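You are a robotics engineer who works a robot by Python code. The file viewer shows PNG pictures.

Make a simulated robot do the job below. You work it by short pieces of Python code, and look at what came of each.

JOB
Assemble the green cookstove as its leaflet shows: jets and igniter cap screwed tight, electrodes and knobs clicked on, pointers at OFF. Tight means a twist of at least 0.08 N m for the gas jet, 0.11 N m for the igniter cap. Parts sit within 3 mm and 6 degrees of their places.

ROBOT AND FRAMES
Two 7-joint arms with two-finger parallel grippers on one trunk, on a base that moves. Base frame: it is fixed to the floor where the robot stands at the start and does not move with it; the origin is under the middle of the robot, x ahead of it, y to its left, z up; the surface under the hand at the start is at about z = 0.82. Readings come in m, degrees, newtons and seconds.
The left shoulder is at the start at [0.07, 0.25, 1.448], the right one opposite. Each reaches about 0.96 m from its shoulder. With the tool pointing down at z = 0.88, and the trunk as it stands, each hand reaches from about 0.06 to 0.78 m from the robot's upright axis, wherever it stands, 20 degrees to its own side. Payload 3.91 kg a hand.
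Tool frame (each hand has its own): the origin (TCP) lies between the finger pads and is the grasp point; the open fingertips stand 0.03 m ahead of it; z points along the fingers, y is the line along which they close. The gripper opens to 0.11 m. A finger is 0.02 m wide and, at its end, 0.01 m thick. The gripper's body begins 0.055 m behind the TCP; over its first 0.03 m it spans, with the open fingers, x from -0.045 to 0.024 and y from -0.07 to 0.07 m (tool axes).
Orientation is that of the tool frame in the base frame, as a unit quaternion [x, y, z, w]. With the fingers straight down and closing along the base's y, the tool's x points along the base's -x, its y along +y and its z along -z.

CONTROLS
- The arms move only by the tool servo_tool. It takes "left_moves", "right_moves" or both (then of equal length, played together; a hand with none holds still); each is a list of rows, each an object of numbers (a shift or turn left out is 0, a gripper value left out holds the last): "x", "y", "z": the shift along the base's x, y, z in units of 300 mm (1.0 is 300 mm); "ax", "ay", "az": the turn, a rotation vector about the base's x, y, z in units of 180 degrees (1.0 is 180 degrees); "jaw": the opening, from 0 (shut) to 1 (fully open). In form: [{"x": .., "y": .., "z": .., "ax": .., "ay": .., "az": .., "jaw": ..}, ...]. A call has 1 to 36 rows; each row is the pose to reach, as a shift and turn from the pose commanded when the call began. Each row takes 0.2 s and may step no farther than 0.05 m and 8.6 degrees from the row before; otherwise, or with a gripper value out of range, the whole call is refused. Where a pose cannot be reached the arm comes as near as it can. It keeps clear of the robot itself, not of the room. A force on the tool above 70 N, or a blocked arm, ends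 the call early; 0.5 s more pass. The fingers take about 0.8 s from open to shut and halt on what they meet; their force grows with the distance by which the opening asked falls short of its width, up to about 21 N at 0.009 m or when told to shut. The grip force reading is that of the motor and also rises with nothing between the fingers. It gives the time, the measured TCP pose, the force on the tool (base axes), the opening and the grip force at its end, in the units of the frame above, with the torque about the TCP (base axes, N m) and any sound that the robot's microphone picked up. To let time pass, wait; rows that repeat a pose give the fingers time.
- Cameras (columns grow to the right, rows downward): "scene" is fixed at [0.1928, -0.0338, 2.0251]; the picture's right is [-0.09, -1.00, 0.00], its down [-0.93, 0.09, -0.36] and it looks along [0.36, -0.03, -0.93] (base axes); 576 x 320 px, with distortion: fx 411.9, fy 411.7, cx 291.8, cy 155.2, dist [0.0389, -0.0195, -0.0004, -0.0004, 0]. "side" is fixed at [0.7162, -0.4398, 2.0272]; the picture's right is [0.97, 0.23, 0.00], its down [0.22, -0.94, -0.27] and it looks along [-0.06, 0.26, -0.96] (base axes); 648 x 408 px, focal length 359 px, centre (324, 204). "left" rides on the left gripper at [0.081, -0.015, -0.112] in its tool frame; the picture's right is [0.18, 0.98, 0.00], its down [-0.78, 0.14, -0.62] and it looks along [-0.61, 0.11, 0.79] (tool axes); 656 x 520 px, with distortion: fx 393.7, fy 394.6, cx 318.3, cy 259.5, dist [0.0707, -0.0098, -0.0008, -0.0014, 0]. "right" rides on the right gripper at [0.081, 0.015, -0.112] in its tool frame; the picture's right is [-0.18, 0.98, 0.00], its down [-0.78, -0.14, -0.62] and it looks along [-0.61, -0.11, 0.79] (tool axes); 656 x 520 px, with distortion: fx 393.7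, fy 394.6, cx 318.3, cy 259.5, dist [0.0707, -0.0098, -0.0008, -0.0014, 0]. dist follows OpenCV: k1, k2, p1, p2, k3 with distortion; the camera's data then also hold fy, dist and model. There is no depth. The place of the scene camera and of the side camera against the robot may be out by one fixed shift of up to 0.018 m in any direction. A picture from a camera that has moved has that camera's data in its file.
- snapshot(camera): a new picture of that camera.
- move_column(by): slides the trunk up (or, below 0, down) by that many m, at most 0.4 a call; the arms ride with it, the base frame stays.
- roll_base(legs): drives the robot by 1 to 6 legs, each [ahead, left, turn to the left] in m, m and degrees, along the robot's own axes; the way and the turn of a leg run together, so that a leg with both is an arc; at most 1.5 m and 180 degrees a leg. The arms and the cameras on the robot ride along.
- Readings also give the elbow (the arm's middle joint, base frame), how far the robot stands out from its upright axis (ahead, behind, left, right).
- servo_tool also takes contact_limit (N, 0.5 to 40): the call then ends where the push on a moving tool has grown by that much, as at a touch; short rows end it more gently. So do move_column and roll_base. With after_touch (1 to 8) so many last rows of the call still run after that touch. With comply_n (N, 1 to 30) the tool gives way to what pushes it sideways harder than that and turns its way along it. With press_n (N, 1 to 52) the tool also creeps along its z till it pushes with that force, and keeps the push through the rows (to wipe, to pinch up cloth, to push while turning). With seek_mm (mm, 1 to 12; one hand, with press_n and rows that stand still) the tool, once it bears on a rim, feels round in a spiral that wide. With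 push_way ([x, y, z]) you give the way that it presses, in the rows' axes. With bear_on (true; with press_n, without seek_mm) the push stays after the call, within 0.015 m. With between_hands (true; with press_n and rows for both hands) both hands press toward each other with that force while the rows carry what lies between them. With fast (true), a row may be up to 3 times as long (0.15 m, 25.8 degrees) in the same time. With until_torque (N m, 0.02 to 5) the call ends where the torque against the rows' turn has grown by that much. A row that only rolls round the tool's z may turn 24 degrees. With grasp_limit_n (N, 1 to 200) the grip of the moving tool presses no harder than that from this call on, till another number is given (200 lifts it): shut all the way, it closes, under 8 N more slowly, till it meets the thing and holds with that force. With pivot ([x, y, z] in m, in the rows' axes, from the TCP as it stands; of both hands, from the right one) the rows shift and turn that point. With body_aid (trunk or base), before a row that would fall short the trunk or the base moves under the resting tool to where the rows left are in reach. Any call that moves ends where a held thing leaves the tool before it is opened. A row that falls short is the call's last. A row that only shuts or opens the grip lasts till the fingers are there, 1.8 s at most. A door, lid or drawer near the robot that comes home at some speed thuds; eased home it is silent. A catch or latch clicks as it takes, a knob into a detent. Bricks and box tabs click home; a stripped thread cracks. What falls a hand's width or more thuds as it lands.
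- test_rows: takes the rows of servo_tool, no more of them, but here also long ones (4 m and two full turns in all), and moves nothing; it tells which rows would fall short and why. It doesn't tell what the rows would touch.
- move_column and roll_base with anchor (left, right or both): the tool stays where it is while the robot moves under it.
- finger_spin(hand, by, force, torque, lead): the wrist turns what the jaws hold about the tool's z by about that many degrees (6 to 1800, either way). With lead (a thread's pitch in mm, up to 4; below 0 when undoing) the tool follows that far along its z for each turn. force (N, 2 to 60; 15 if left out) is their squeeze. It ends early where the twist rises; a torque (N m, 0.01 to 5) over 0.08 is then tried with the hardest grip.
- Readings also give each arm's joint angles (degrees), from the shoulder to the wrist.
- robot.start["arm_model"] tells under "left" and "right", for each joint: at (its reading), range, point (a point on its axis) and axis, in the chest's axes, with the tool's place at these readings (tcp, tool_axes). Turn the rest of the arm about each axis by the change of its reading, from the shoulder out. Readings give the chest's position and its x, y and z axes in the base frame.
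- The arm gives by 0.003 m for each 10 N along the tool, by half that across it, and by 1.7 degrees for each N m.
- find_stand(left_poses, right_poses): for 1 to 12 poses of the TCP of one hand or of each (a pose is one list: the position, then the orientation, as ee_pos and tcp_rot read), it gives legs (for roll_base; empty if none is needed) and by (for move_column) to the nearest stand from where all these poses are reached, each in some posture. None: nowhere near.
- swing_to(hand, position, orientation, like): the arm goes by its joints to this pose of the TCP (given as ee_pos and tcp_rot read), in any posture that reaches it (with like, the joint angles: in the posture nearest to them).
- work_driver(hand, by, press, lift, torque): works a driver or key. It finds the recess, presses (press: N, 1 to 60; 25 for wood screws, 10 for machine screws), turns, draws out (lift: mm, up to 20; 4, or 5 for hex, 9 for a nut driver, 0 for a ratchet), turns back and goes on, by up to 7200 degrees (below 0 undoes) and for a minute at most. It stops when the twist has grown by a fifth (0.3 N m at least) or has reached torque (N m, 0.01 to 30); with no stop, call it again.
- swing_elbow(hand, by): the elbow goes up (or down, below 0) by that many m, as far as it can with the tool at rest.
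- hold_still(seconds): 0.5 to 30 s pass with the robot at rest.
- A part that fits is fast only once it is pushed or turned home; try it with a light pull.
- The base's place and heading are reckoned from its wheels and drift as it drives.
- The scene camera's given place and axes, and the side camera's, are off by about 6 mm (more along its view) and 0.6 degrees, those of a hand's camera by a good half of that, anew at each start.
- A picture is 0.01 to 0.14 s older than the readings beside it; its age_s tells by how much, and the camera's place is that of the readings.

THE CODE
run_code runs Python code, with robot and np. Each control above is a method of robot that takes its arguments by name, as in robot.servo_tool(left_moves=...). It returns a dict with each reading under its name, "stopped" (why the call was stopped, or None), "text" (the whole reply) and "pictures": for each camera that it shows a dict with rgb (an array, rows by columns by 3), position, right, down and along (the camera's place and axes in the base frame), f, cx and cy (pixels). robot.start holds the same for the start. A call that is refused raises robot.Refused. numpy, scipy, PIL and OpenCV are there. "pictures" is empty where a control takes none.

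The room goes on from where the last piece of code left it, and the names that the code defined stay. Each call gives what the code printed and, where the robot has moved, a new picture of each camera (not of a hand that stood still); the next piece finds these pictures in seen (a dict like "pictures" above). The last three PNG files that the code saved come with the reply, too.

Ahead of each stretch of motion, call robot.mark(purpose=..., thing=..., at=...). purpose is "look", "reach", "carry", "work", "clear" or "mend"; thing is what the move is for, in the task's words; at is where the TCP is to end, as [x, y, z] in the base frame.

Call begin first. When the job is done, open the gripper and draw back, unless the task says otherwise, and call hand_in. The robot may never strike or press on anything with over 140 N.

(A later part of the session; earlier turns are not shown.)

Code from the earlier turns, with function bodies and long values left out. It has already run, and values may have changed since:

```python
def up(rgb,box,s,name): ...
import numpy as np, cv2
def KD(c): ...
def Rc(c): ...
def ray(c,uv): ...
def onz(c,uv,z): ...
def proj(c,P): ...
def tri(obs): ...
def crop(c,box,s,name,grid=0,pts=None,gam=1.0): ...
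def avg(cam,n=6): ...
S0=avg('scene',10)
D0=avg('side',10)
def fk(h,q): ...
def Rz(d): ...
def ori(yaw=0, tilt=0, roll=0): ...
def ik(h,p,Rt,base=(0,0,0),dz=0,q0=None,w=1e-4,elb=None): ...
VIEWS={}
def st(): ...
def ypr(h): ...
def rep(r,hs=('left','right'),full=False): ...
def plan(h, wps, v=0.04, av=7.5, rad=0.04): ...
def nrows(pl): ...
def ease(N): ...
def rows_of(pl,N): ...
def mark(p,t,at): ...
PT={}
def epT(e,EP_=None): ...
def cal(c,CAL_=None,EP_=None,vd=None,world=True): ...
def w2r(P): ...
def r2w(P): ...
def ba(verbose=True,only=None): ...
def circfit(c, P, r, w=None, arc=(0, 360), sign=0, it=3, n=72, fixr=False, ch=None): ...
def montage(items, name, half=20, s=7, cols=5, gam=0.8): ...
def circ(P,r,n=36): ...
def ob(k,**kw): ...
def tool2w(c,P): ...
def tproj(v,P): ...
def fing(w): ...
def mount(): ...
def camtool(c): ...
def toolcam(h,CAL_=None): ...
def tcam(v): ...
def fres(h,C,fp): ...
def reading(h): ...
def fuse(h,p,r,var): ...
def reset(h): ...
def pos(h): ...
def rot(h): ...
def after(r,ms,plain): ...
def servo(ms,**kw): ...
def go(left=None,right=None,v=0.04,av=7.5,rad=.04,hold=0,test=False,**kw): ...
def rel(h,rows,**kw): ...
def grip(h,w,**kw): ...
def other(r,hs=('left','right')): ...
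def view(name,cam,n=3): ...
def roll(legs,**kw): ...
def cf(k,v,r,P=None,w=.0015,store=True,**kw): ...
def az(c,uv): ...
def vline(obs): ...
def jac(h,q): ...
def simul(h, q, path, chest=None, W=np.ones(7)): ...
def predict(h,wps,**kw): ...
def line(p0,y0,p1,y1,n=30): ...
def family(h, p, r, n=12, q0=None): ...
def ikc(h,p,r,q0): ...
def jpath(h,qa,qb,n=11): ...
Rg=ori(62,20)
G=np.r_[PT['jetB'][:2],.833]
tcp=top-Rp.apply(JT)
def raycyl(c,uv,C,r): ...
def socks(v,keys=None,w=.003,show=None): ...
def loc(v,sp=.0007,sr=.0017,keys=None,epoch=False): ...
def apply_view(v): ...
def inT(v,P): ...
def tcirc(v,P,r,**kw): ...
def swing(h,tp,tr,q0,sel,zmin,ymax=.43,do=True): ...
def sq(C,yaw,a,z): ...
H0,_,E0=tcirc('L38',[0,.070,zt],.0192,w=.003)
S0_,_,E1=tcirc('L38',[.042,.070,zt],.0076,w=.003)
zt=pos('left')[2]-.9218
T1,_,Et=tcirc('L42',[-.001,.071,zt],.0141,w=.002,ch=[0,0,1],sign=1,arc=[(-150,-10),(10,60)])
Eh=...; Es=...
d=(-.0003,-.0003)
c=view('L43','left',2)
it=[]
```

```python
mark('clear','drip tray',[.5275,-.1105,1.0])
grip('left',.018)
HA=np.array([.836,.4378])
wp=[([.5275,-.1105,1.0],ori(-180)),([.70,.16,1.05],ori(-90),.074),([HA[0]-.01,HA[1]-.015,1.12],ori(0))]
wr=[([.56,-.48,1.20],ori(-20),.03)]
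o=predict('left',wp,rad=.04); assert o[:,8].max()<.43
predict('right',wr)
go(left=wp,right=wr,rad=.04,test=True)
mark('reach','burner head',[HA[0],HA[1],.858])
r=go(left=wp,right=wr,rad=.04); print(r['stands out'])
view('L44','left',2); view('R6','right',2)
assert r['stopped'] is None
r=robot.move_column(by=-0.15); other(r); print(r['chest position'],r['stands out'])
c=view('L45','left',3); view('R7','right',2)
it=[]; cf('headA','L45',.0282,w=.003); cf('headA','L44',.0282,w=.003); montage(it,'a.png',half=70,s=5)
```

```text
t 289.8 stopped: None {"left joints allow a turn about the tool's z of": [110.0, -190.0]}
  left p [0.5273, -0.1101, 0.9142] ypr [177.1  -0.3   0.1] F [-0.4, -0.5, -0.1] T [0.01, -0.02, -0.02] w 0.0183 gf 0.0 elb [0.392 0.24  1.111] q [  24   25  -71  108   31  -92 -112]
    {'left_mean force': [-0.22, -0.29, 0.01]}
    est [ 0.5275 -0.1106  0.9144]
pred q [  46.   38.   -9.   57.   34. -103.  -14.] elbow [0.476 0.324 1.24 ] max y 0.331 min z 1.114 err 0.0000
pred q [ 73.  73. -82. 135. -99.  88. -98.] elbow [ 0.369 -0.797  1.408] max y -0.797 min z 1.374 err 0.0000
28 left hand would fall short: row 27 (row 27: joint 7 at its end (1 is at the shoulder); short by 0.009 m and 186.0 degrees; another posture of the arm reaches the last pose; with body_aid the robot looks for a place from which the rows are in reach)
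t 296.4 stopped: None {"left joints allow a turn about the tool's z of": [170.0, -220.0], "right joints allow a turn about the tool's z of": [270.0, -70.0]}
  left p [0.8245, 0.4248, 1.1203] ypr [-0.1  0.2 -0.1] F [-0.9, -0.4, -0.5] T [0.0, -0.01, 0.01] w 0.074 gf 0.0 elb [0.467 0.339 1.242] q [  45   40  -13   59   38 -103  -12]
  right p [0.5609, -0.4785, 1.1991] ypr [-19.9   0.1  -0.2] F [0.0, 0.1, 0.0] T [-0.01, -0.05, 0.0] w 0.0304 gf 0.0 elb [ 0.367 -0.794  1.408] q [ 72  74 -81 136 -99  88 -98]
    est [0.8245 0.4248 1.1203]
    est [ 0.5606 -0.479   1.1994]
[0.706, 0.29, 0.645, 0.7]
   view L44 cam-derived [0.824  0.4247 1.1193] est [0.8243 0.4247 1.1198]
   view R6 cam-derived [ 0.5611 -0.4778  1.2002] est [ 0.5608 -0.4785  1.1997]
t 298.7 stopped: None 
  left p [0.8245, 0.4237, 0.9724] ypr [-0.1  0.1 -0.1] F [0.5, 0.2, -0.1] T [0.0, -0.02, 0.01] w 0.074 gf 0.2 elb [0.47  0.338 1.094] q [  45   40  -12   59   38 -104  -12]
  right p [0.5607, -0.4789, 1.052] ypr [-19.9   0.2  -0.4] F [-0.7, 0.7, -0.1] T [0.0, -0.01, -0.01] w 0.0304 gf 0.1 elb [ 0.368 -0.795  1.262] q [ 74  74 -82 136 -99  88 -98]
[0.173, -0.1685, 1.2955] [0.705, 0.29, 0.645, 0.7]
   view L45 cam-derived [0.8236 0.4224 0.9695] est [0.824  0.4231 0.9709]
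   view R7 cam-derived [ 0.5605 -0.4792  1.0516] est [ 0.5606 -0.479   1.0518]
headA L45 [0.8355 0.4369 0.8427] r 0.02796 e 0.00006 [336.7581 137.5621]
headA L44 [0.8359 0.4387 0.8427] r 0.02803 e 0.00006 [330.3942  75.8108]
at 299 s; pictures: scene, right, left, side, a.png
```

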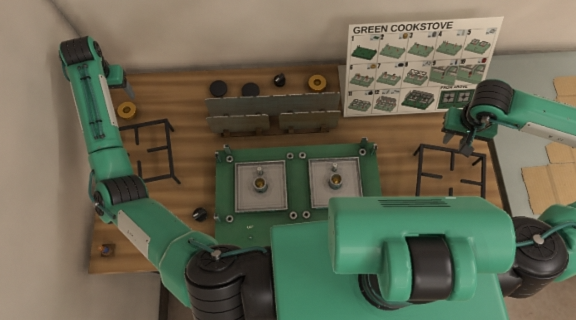

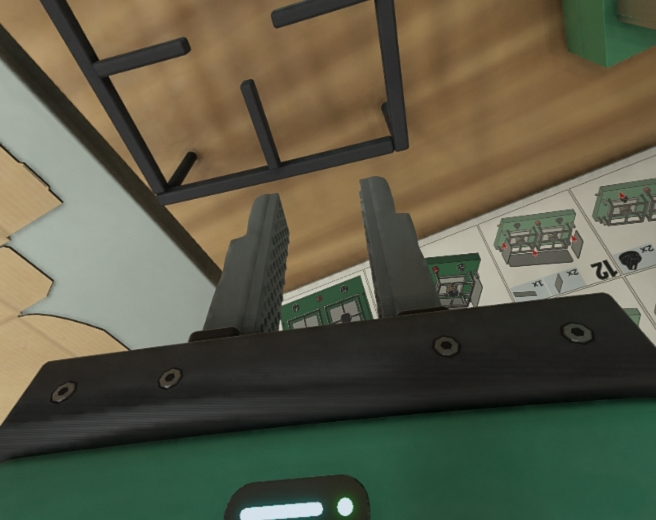

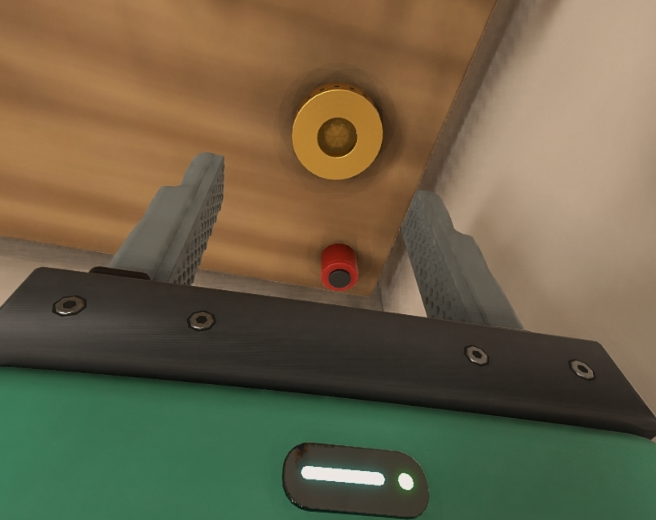

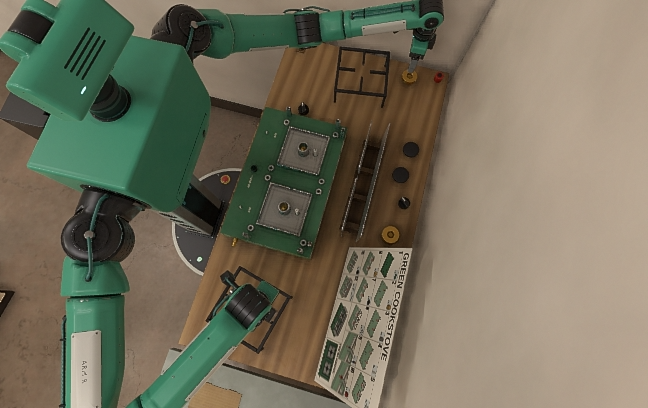

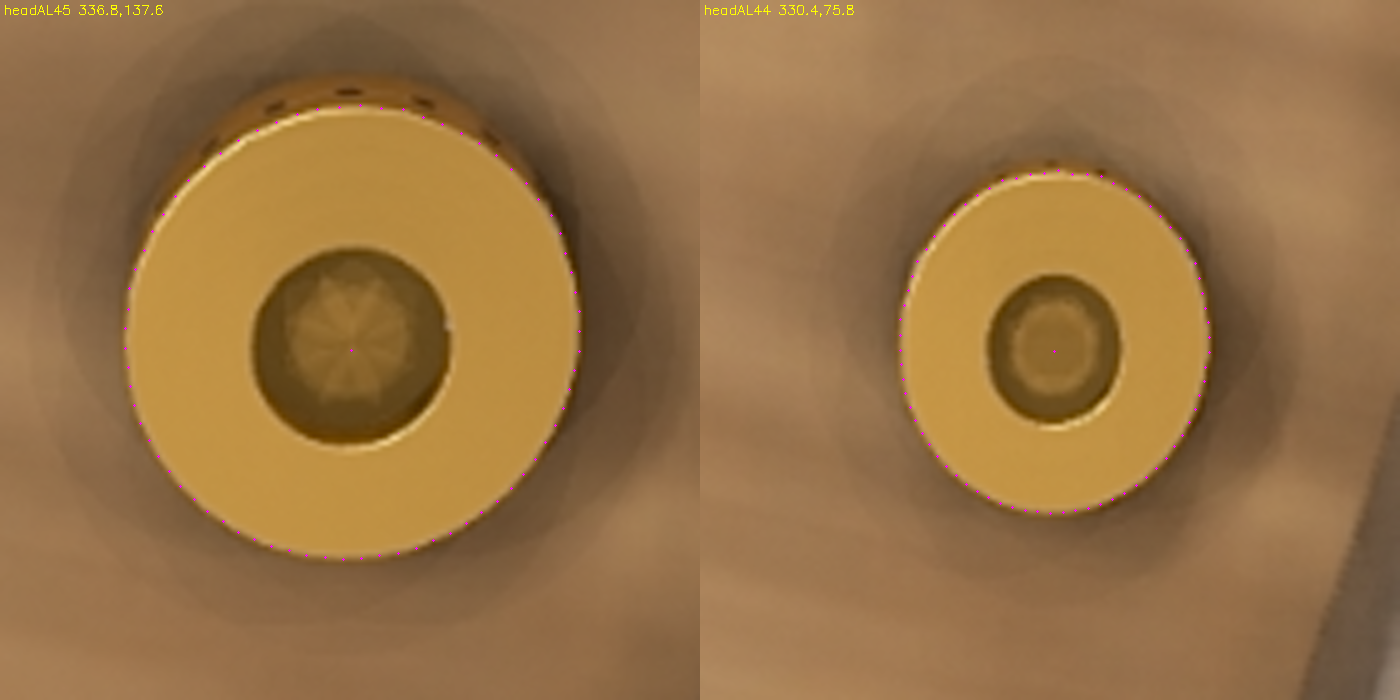

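```python
src12='''
def rows_of(pl,N):
    ss=np.cumsum(ease(N))*pl['s'][-1]; rows=[]; prev=np.zeros(3)
    for x in ss:
        k=min(np.searchsorted(pl['s'],x-1e-9),len(pl['s'])-1)
        dp=(pl['PP'][k]-pl['p0'])/.3; a=(pl['RR'][k]*pl['R0'].inv()).as_rotvec()/np.pi
        n=np.linalg.norm(a)
        if n>1e-6:
            b=a*(n-2)/n
            if np.linalg.norm(b-prev)<np.linalg.norm(a-prev): a=b
        prev=a
        row=dict(x=dp[0],y=dp[1],z=dp[2],ax=a[0],ay=a[1],az=a[2])
        i=max(1,int(np.ceil(pl['us'][k]-1e-9)))
        js=[j for j in pl['Js'][:i+1] if j is not None]
        if js: row['jaw']=min(1,js[-1]/.11)
        rows.append({a:float(b) for a,b in row.items()})
    return rows
'''
open('lib.py','a').write(src12); exec(src12)
print('disc bottom',raycyl(cal('L45'),(336,82.3),np.array([.8355,.4369]),.028))
HA=np.array([.8355,.4370])
wp=[([HA[0],HA[1],.92],ori(0)),([HA[0],HA[1],.858],)]
o=predict('left',wp)
r=go(left=wp,v=.028); print(r['stands out'])
c=view('L46','left',2); P0,_,E=tcirc('L46',[0,0,pos('left')[2]-.8427],.028,w=.003)
print('disc bottom',raycyl(cal('L46'),(321,139),pos('left')+rot('left').apply(P0),.028))
crop(c,(200,110,440,300),5,'a.png',grid=10,pts=E)
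```

```text
disc bottom (np.float64(192.1), np.float64(0.8291))
pred q [ 46.  35. -15.  39.  35. -87. -19.] elbow [0.49  0.309 1.084] max y 0.336 min z 1.084 err 0.0000
t 300.3 stopped: None {"left joints allow a turn about the tool's z of": [160.0, -200.0]}
  left p [0.8345, 0.4372, 0.8567] ypr [0.1 0.1 0.1] F [-0.2, 0.2, -0.1] T [-0.03, -0.02, -0.01] w 0.074 gf 0.0 elb [0.485 0.307 1.078] q [ 46  35 -14  41  35 -88 -18]
    est [0.835  0.4371 0.8573]
[0.72, 0.29, 0.658, 0.7]
   view L46 cam-derived [0.8339 0.4364 0.8557] est [0.8346 0.4369 0.8567]
in tool [-0.0008  0.0004  0.014 ] r 0.02794 e 0.00004
disc bottom (np.float64(189.3), np.float64(0.8372))
at 300 s; pictures: scene, left, side, a.png
```

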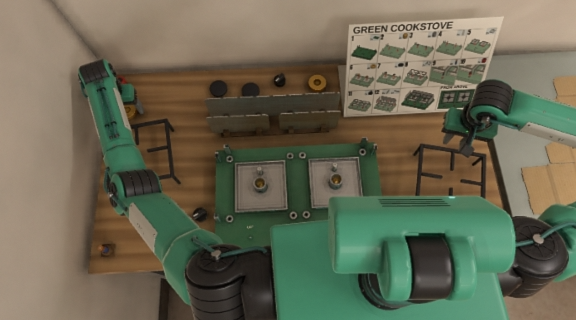

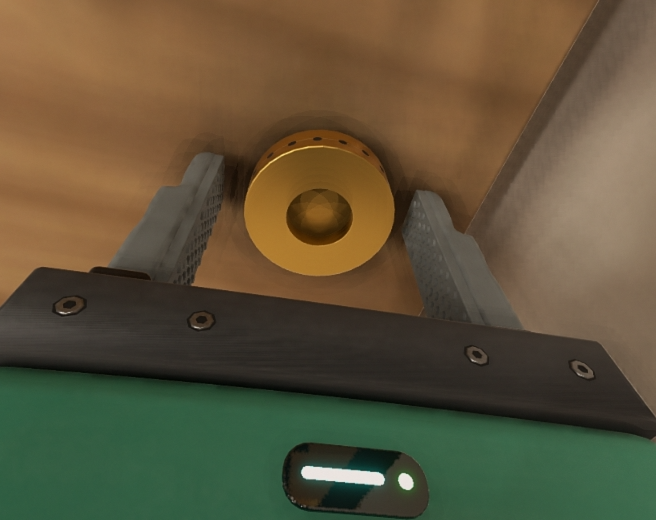

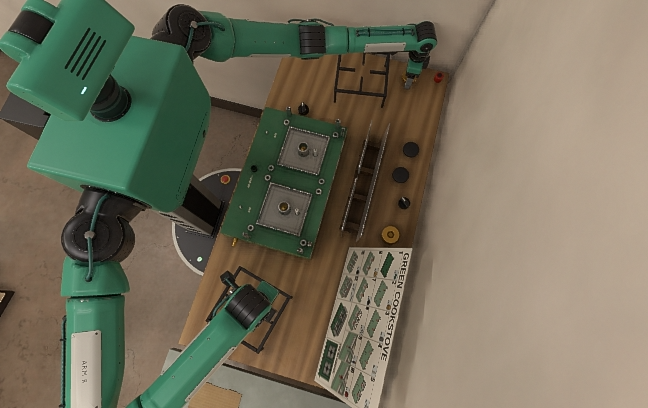

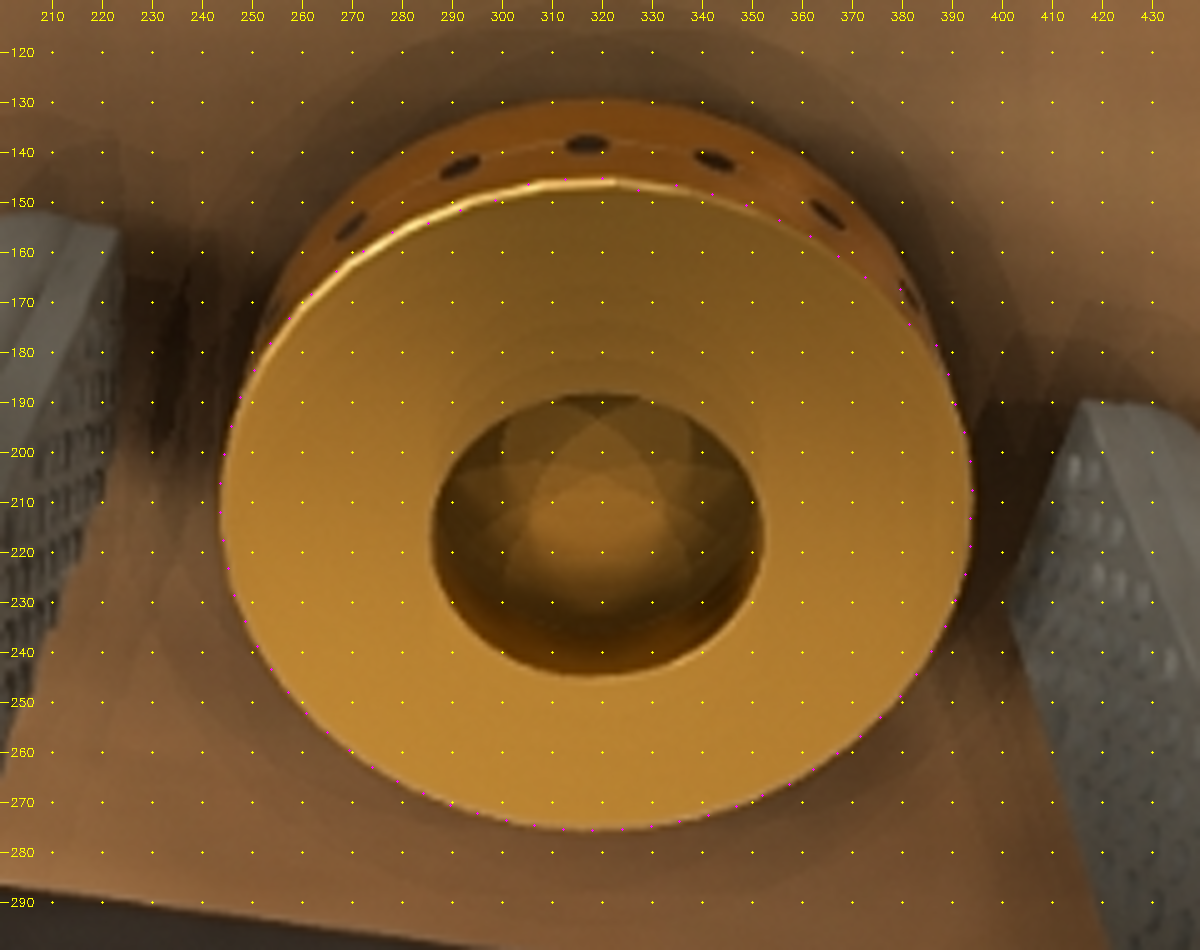

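```python
grip('left',0)
c=view('L47','left',2); P0,_,E=tcirc('L47',P0,.028,w=.002,arc=[(-60,60),(120,240)])
TL=np.array([.5309,.0313]); p=TL-ori(-2.3).apply(P0)[:2]
wp=[([HA[0],HA[1],.99],),([p[0],p[1],1.0],ori(-2.3)),([p[0],p[1],.972],)]
o=predict('left',wp,rad=.04); print(np.round(o[::5],2)); assert o[:,8].max()<.42
mark('carry','burner head',[p[0],p[1],.949])
r=go(left=wp,rad=.04); print(r['stands out'])
c=view('L48','left',3); print(socks('L48',show='b.png')); loc('L48')
P1,_,E=tcirc('L48',P0,.028,w=.002,arc=[(-60,60),(120,240)])
crop(c,(200,60,440,300),4.5,'a.png',grid=10,pts=np.r_[E,proj(cal('L48'),circ(np.r_[TL,.9218],.018))])
```

```text
t 301.3 stopped: None {"left joints allow a turn about the tool's z of": [160.0, -200.0]}
  left p [0.835, 0.4369, 0.8567] ypr [0.1 0.2 0.2] F [0.3, 0.3, -0.2] T [0.03, -0.03, 0.06] w 0.0555 gf 20.8 elb [0.485 0.307 1.078] q [ 46  35 -14  41  35 -88 -18]
    {'left_mean force': [-0.21, 0.08, 0.33]}
    est [0.8347 0.4369 0.8567]
   view L47 cam-derived [0.8348 0.4358 0.8564] est [0.8347 0.4367 0.8567]
in tool [-0.0008 -0.      0.014 ] r 0.02791 e 0.00005
pred q [  26.   44.  -46.  136.   54. -112.   66.] elbow [0.384 0.347 1.035] max y 0.367 min z 1.035 err 0.0000
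[[  46.05   35.38  -14.51   39.59   34.5   -87.1   -18.28    0.49    0.31    1.08    0.  ]
 [  46.24   37.53  -13.78   46.71   35.35  -93.85  -16.17    0.48    0.32    1.09    0.  ]
 [  47.78   39.23  -13.28   51.72   36.05  -99.92  -14.71    0.48    0.33    1.1     0.  ]
 [  37.37   40.77   -8.68   74.84   39.97 -110.6    -3.97    0.44    0.34    1.07    0.  ]
 [  21.95   45.63  -14.54  111.14   54.08 -114.88   26.49    0.36    0.36    1.04    0.  ]
 [  26.05   45.19  -37.2   134.74   58.65 -114.96   60.1     0.38    0.36    1.04    0.  ]
 [  28.12   43.23  -44.67  137.46   56.87 -114.46   66.92    0.39    0.34    1.04    0.  ]
 [  27.14   43.5   -45.47  136.85   55.29 -113.09   66.2     0.39    0.35    1.04    0.  ]]
t 305.4 stopped: None {"left joints allow a turn about the tool's z of": [250.0, -110.0]}
  left p [0.5296, 0.0327, 0.9736] ypr [-2.4 -0.2 -0.1] F [0.4, 0.0, -1.4] T [0.0, -0.01, 0.03] w 0.0555 gf 21.0 elb [0.417 0.38  1.101] q [  41   51  -63  137   60 -101   73]
    est [0.5296 0.0326 0.9735]
[0.445, 0.29, 0.627, 0.701]
   view L48 cam-derived [0.5308 0.0316 0.9718] est [0.5302 0.0321 0.9727]
['sBM1', 'sBM2']
loc L48 ['sBM1', 'sBM2'] res 0.1 d [ 0.4 -0.1  0.3] [-0.01 -0.02  0.01]
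in tool [-0.001   0.0001  0.014 ] r 0.02794 e 0.00008
at 305 s; pictures: scene, left, side, b.png, a.png
```

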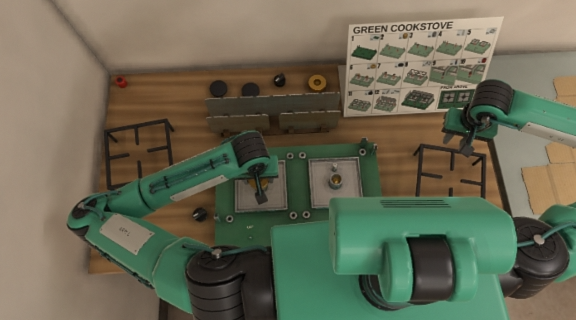

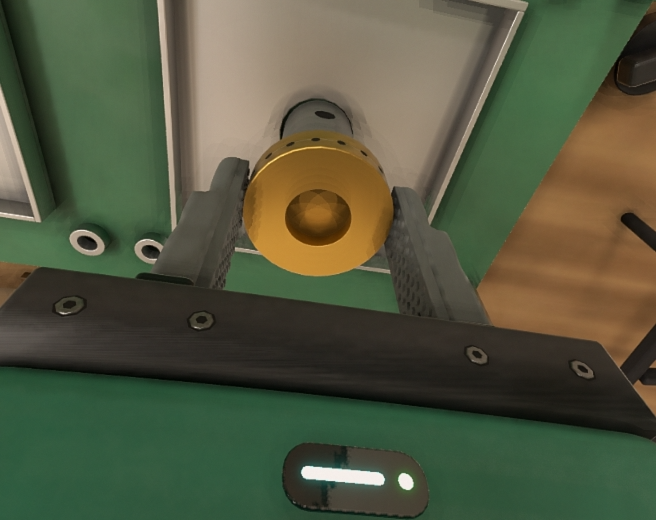

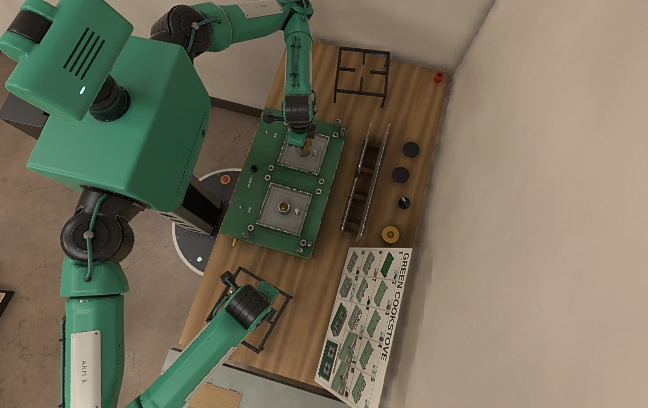

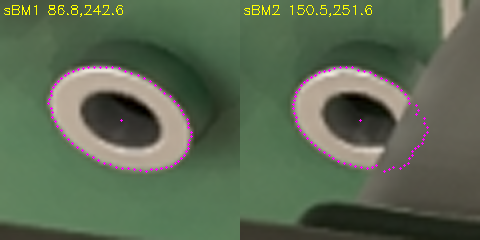

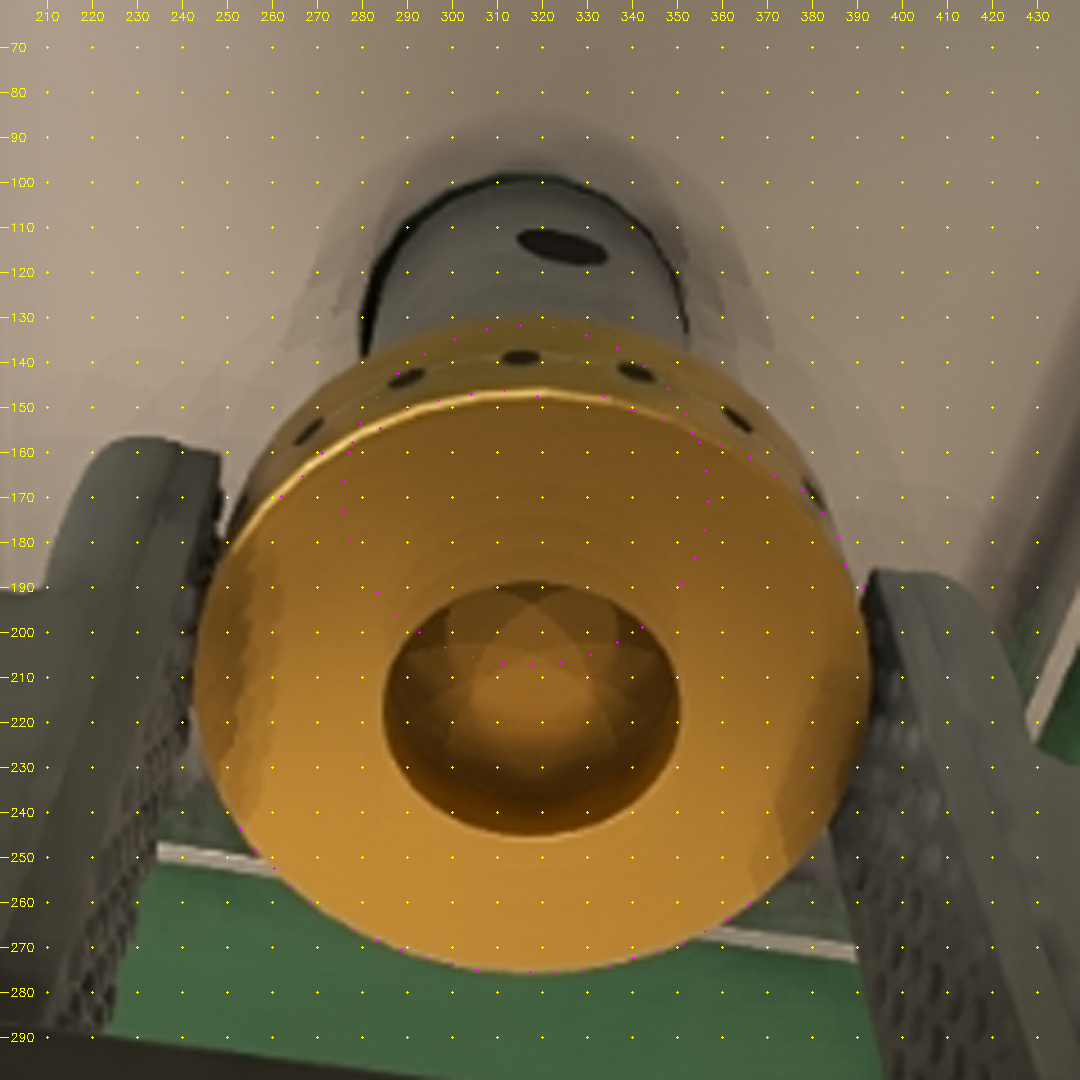

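```python
d=(-.0005,-.0001)
r=rel('left',[(d[0],d[1],-.005),(d[0],d[1],-.009)]+[(d[0],d[1],-.012-.002*i) for i in range(10)],contact_limit=4)
```

```text
t 307.9 stopped: stopped in row 10 (left hand): the force on the tool changed by as much as was asked; the commanded pose now lies on the row's line, as far along as the tool got {"left joints allow a turn about the tool's z of": [260.0, -110.0]}
  left p [0.5297, 0.0308, 0.9515] ypr [-2.4 -0.2 -0.1] F [0.5, 0.6, -1.8] T [0.0, -0.01, 0.0] w 0.0555 gf 21.3 elb [0.408 0.381 1.094] q [ 39  51 -65 135  57 -99  72]
    est [0.5297 0.0308 0.9515]
at 308 s; pictures: scene, left, side
```

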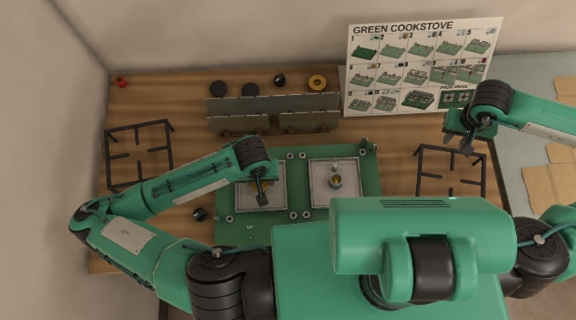

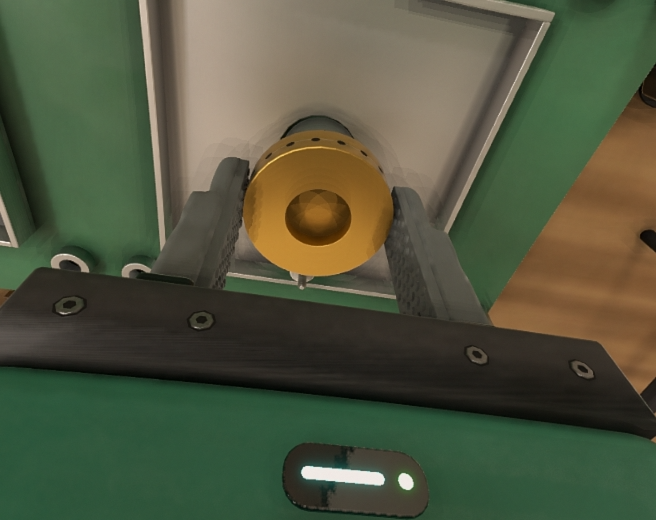

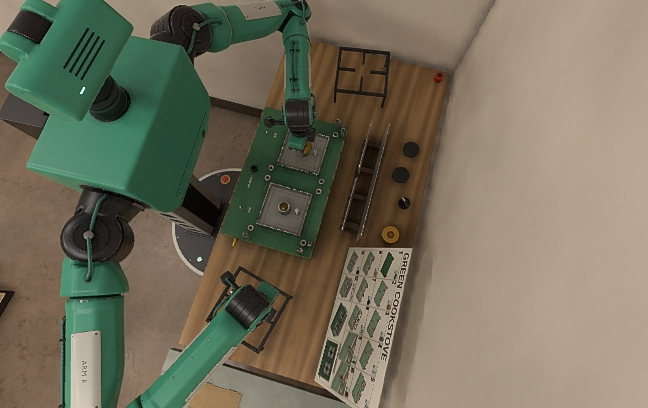

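```python
mark('clear','burner head',[.53,.031,1.0])
grip('left',.074)
c=view('L49','left',2); socks('L49'); loc('L49')
it=[]
for z in(.934,.935,.936,.937): cf('hL','L49',.028,P=np.r_[TL,z],w=.003,store=False)
HB=PT['headB'][:2]; Rg=ori(-88,8); G=np.r_[HB,.835]; tcp=G-Rg.apply([0,0,.022]); print(tcp)
wp=[([.53,.031,1.0],),([.70,-.05,1.03],ori(-45,4)),(tcp+[-.005,.01,.16],Rg),(tcp+[0,.008,.08],)]
o=predict('left',wp+[(tcp,)],rad=.04); print(np.round(o[::5],2))
go(left=wp+[(tcp,)],test=True)
crop(S0,(320,50,370,125),12,'a.png',grid=10); crop(D0,(380,220,425,260),16,'b.png',grid=10)
```

```text
t 309.3 stopped: None {"left joints allow a turn about the tool's z of": [260.0, -110.0]}
  left p [0.5297, 0.0326, 0.9508] ypr [-2.4 -0.2 -0.1] F [0.5, -0.1, 0.2] T [-0.02, -0.02, -0.01] w 0.0745 gf 0.0 elb [0.412 0.381 1.097] q [ 39  51 -65 135  57 -99  72]
    {'left_mean force': [-0.13, 0.1, -0.14]}
    est [0.5297 0.0317 0.9511]
   view L49 cam-derived [0.5313 0.0318 0.9507] est [0.5302 0.0317 0.951 ]
Traceback (most recent call last):
  File "code87", line 4, in <module>
    c=view('L49','left',2); socks('L49'); loc('L49')
                                          ~~~^^^^^^^
AttributeError: 'NoneType' object has no attribute 'reshape'
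at 309 s; pictures: scene, left, side
```

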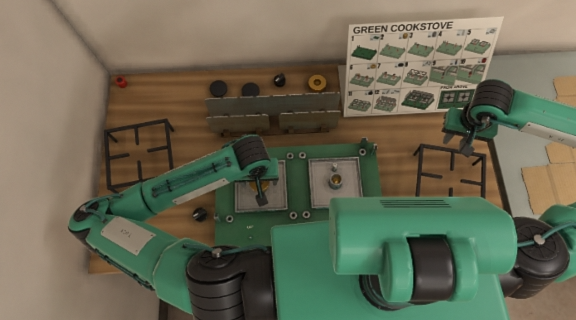

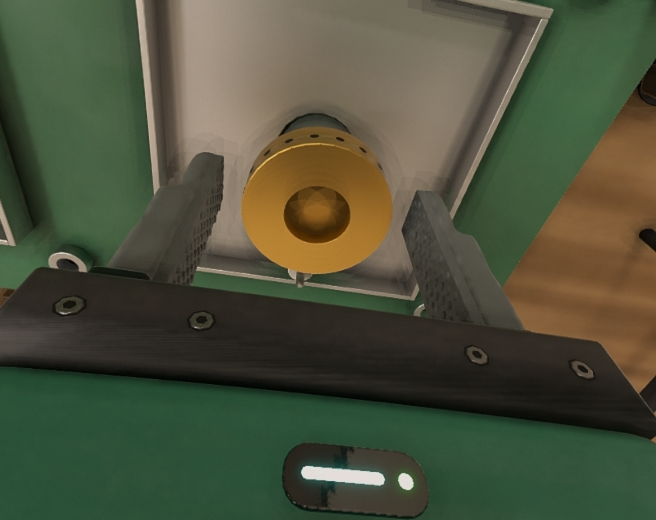

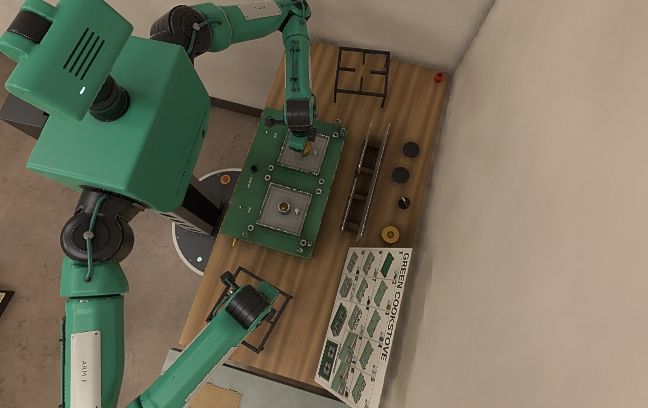

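```python
it=[]
for z in(.934,.935,.936,.937): cf('hL','L49',.028,P=np.r_[TL,z],w=.003,store=False)
HB=PT['headB'][:2]; Rg=ori(-88,8); G=np.r_[HB,.835]; tcp=G-Rg.apply([0,0,.022]); print(tcp)
wp=[([.53,.031,1.0],),([.70,-.05,1.03],ori(-45,4)),(tcp+[-.005,.01,.16],Rg),(tcp+[0,.008,.08],)]
o=predict('left',wp+[(tcp,)],rad=.04); print(np.round(o[::5],2))
go(left=wp+[(tcp,)],test=True)
crop(S0,(320,50,370,125),12,'a.png',grid=10); crop(D0,(380,220,425,260),16,'b.png',grid=10)
```

```text
hL L49 [0.5321 0.0313 0.934 ] r 0.02854 e 0.00008 [316.6091 216.2162]
hL L49 [0.5315 0.0312 0.935 ] r 0.02831 e 0.00008 [316.6062 216.2158]
hL L49 [0.5308 0.0311 0.936 ] r 0.02809 e 0.00008 [316.6171 216.1965]
hL L49 [0.5302 0.0311 0.937 ] r 0.02787 e 0.00008 [316.6058 216.2124]
[ 0.8764 -0.1695  0.8568]
pred q [ 62.   4. -74.  47.  66. -75. -47.] elbow [0.593 0.087 1.114] max y 0.380 min z 1.097 err 0.0000
[[  39.11   51.13  -64.5   134.63   57.06  -98.4    71.47    0.41    0.38    1.1     0.  ]
 [  41.87   50.9   -62.26  136.77   61.51 -101.74   73.15    0.42    0.38    1.11    0.  ]
 [  48.78   45.55  -61.98  130.81   65.51 -103.91   60.6     0.46    0.35    1.11    0.  ]
 [  58.93   34.88  -64.85  112.4    67.06 -101.25   27.21    0.53    0.29    1.13    0.  ]
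 [  66.13   21.89  -68.25   87.3    68.63  -94.43   -9.8     0.59    0.21    1.15    0.  ]
 [  69.57   10.39  -70.46   63.53   70.27  -88.19  -39.15    0.61    0.13    1.17    0.  ]
 [  66.91    8.49  -71.84   58.52   68.62  -83.88  -41.87    0.61    0.12    1.15    0.  ]
 [  64.04    6.22  -73.12   52.97   67.14  -79.24  -44.6     0.6     0.1     1.13    0.  ]]
19 every row is in reach
at 309 s; pictures: scene, side, a.png, b.png
```

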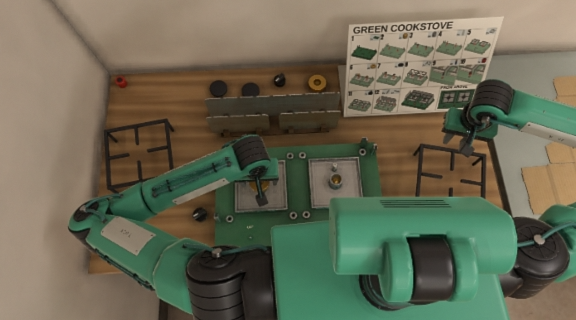

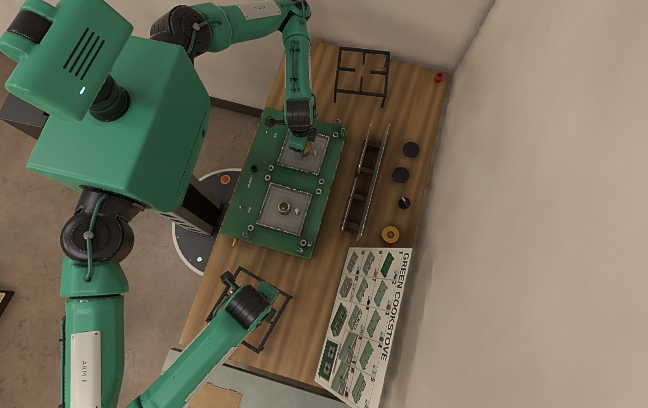

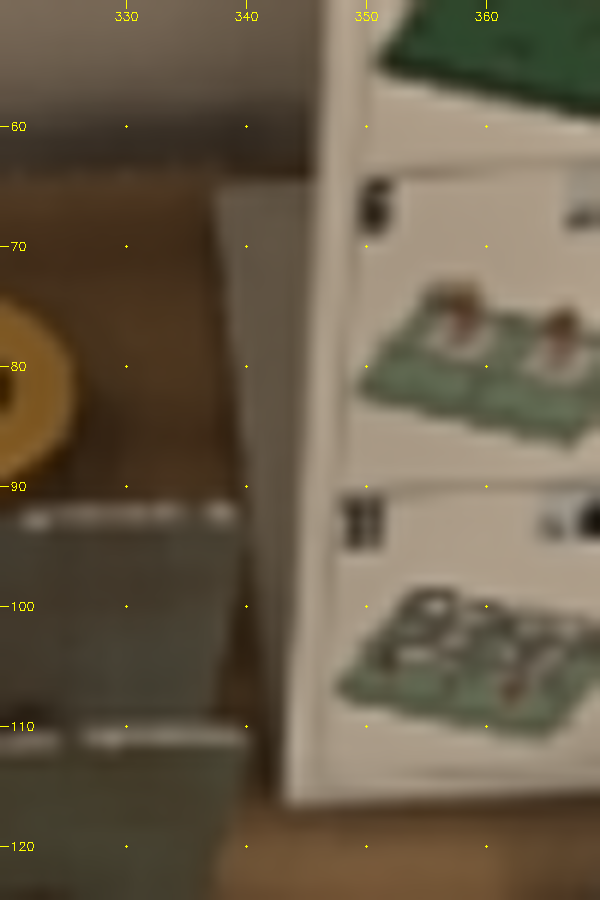

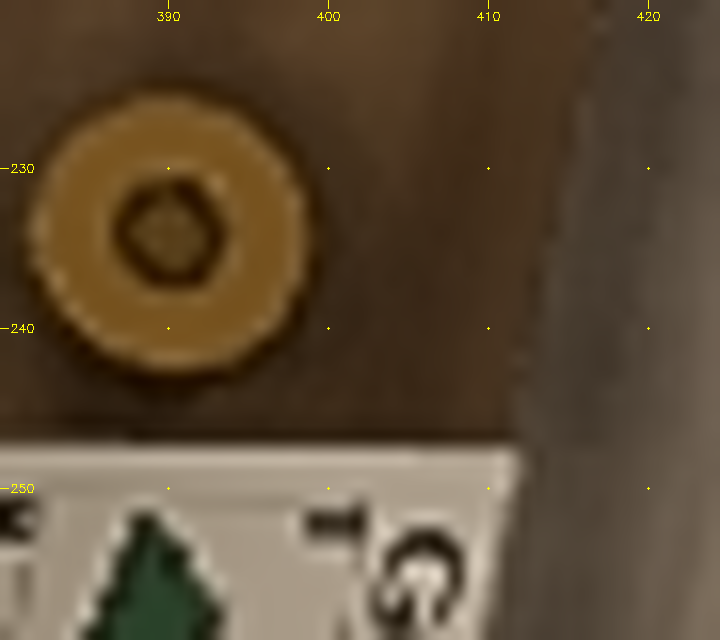

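```python
mark('reach','burner head',tcp)
r=go(left=wp,rad=.04); print(r['stands out'])
c=view('L50','left',3)
it=[]; P_,_=cf('headB','L50',.028,P=np.r_[HB,.8427],w=.005); montage(it,'a.png',half=70,s=5)
```

```text
t 313.2 stopped: None {"left joints allow a turn about the tool's z of": [130.0, -240.0]}
  left p [0.8751, -0.1601, 0.9362] ypr [-87.9  -7.8  -0.3] F [-0.2, 0.3, -0.1] T [-0.04, -0.02, -0.01] w 0.0745 gf 0.1 elb [0.604 0.123 1.143] q [ 66   8 -72  59  68 -83 -41]
    est [ 0.8752 -0.1602  0.9362]
[0.764, 0.29, 0.372, 0.702]
   view L50 cam-derived [ 0.8753 -0.1619  0.9355] est [ 0.8752 -0.161   0.9359]
headB L50 [ 0.8769 -0.173   0.8427] r 0.02789 e 0.00008 [321.0559 135.164 ]
at 313 s; pictures: scene, left, side, a.png
```

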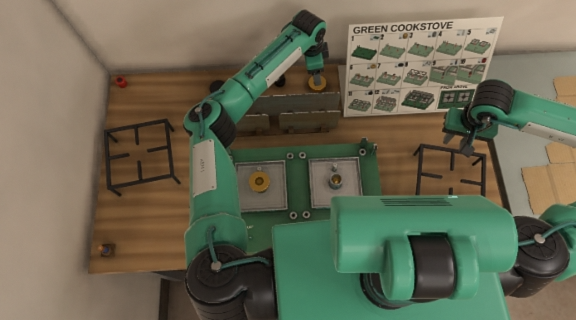

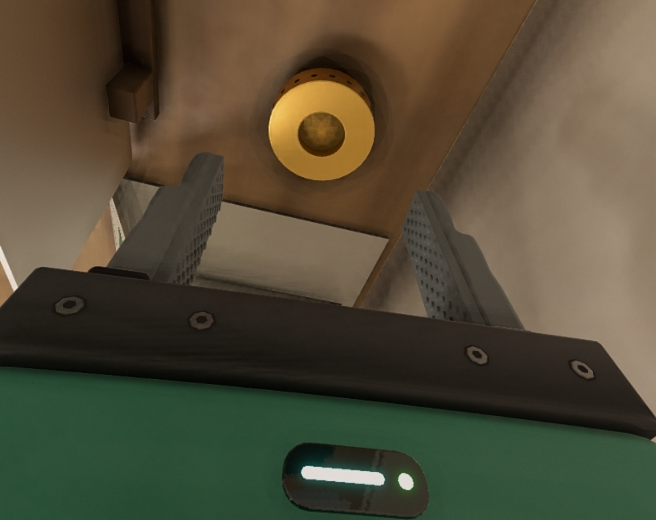

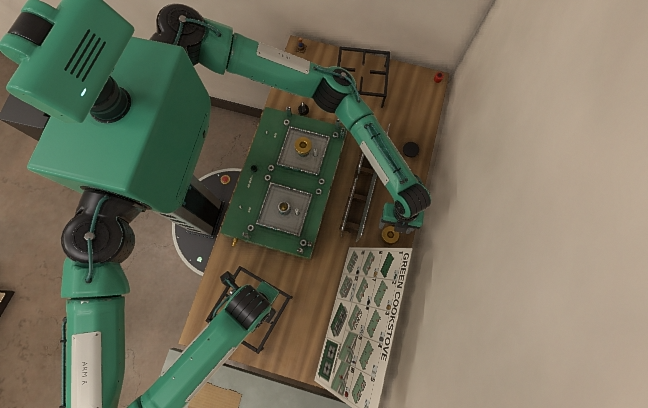

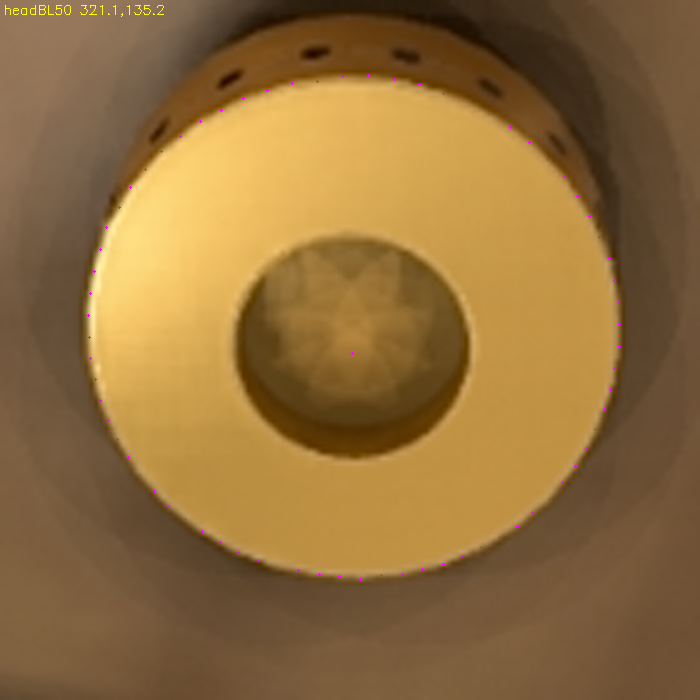

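```python
HB=P_[:2]; G=np.r_[HB,.835]; tcp=G-Rg.apply([0,0,.022])
r=go(left=[(tcp,Rg)],v=.022); assert np.linalg.norm(r['left_force'])<3
grip('left',0)
c=view('L51','left',2); it=[]; P_,_=cf('x','L51',.028,P=np.r_[HB,.8427],w=.002,store=False,arc=[(30,150),(210,330)])
P0=inT('L51',P_); print(P0)
TR=np.array([.5218,-.1806]); Rp=ori(-15,8)
top=np.r_[TR,.936+.022]; p=top-Rp.apply(P0); print(p)
wp=[(tcp+[0,.005,.17],),([.70,-.165,1.03],ori(-50,8)),([p[0],p[1],1.01],Rp),(p,)]
o=predict('left',wp,rad=.04); assert o[:,8].max()<.42
mark('carry','burner head',p-[0,0,.022])
r=go(left=wp,rad=.04); print(r['stands out'])
c=view('L52','left',3); g=socks('L52',show='b.png'); print(g)
if g: loc('L52')
now=pos('left')+rot('left').apply(P0); P1,_=cf('x','L52',.028,P=now,w=.002,store=False,arc=[(-60,40),(120,220)]); print(now)
crop(c,(200,60,440,300),4.5,'a.png',grid=10,pts=np.r_[it[-1][3],proj(cal('L52'),circ(np.r_[TR,.9218],.018)),proj(cal('L52'),circ(np.r_[TR,.882],.018))])
```

```text
t 314.6 stopped: None {"left joints allow a turn about the tool's z of": [120.0, -230.0]}
  left p [0.8776, -0.1706, 0.8555] ypr [-88.   -8.1   0. ] F [-1.2, -0.6, -0.1] T [-0.02, 0.01, -0.05] w 0.0745 gf 0.1 elb [0.59  0.091 1.111] q [ 62   4 -73  48  66 -76 -46]
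    est [ 0.8772 -0.1703  0.8562]
t 316.2 stopped: None {"left joints allow a turn about the tool's z of": [120.0, -230.0]}
  left p [0.8778, -0.1703, 0.8556] ypr [-88.   -8.1   0.1] F [-0.2, -0.4, -0.7] T [-0.02, 0.03, 0.01] w 0.0556 gf 21.4 elb [0.59  0.091 1.111] q [ 62   4 -73  49  65 -76 -47]
    {'left_mean force': [0.13, 0.11, 0.04]}
    est [ 0.8774 -0.1703  0.856 ]
   view L51 cam-derived [ 0.8778 -0.1704  0.8552] est [ 0.8775 -0.1703  0.8558]
x L51 [ 0.8777 -0.1729  0.8427] r 0.02802 e 0.00007 [318.2263 219.2226]
[-0.0007  0.0001  0.0133]
[ 0.5193 -0.18    0.9711]
pred q [  48.   17.  -78.  126.   47. -110.   81.] elbow [0.53  0.175 1.038] max y 0.197 min z 1.038 err 0.0000
t 320.1 stopped: None {"left joints allow a turn about the tool's z of": [290.0, -90.0]}
  left p [0.5191, -0.1781, 0.9718] ypr [-15.1  -8.    0.2] F [0.8, -0.3, -1.4] T [-0.01, 0.01, -0.01] w 0.0556 gf 20.8 elb [0.58  0.185 1.123] q [ 64  18 -91 126  56 -98  91]
    est [ 0.5191 -0.1782  0.9717]
[0.501, 0.29, 0.418, 0.702]
   view L52 cam-derived [ 0.5204 -0.1782  0.9725] est [ 0.5197 -0.1782  0.9721]
['sBM2']
loc L52 ['sBM2'] res 0.1 d [ 0.2 -0.2  0.1] [-0.   -0.01 -0.02]
x L52 [ 0.5225 -0.1791  0.9591] r 0.02798 e 0.00006 [317.957 219.203]
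[ 0.5225 -0.179   0.9591]
at 320 s; pictures: scene, left, side, b.png, a.png
```

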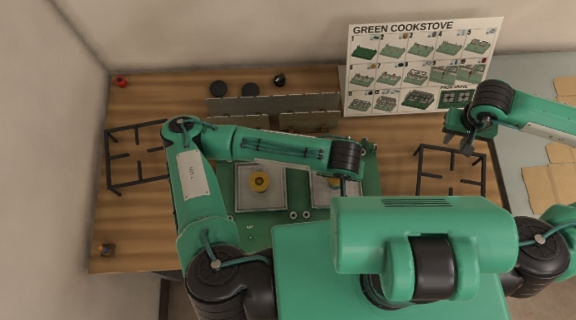

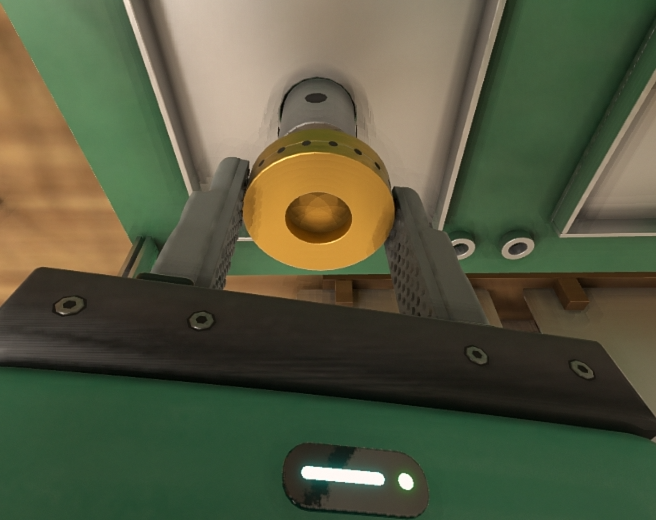

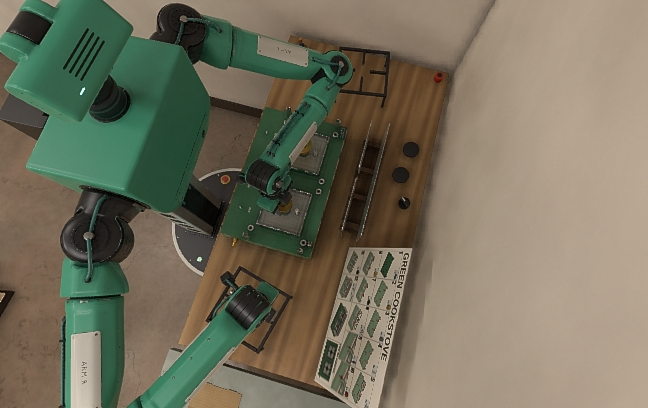

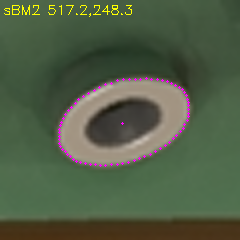

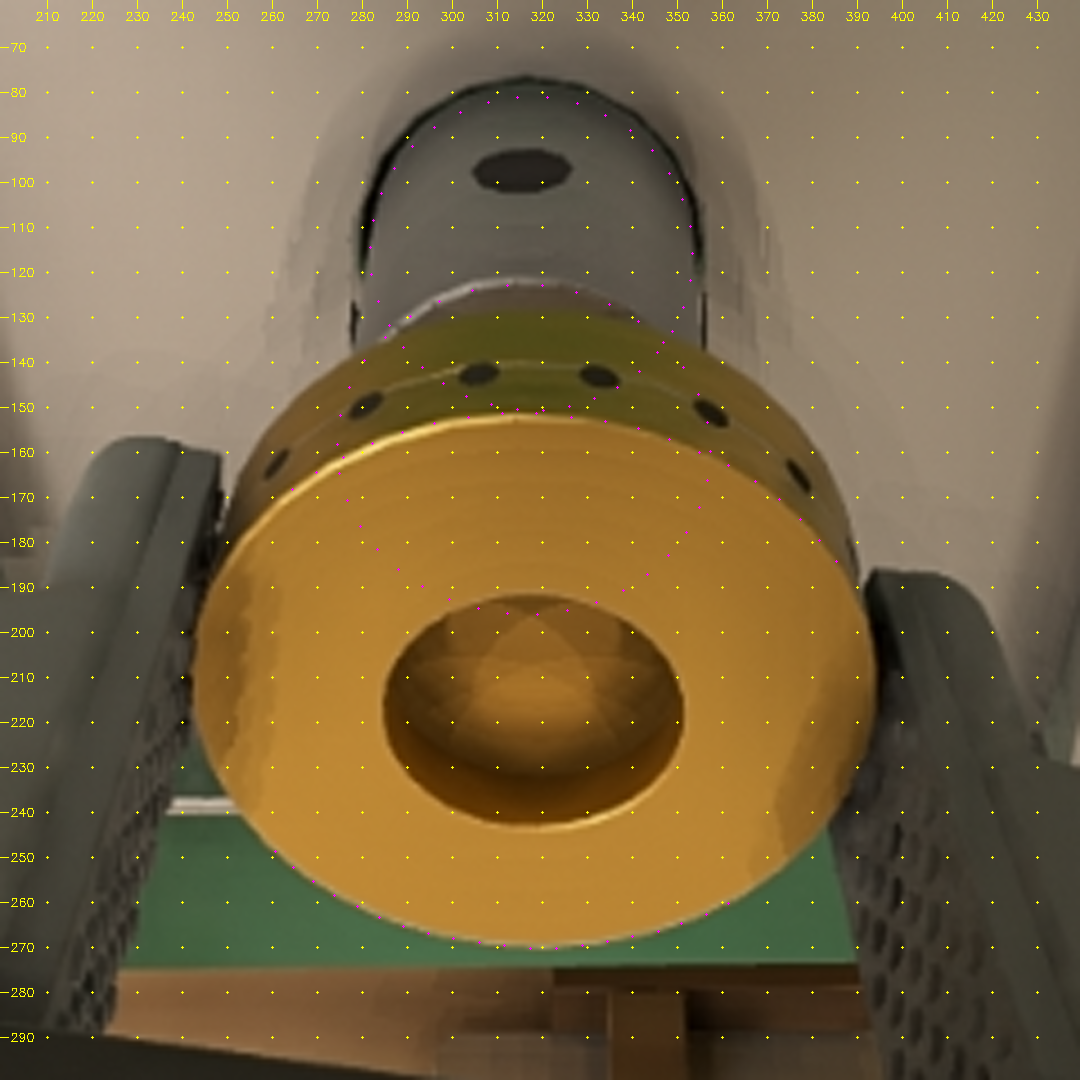

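```python
d=(-.0008,-.0003)
r=rel('left',[(d[0],d[1],-.005),(d[0],d[1],-.009)]+[(d[0],d[1],-.012-.002*i) for i in range(9)],contact_limit=4)
print('head top',pos('left')+rot('left').apply(P0))
```

```text
t 322.8 stopped: stopped in row 11 (left hand): the force on the tool changed by as much as was asked; the commanded pose now lies on the row's line, as far along as the tool got {"left joints allow a turn about the tool's z of": [300.0, -100.0]}
  left p [0.5193, -0.18, 0.9486] ypr [-15.2  -8.1   0.3] F [0.1, -0.2, 0.0] T [0.01, -0.01, 0.03] w 0.0556 gf 21.1 elb [0.578 0.185 1.11 ] q [ 62  18 -93 125  53 -96  90]
    est [ 0.5193 -0.18    0.9486]
head top [ 0.5218 -0.1805  0.9355]
at 323 s; pictures: scene, left, side
```

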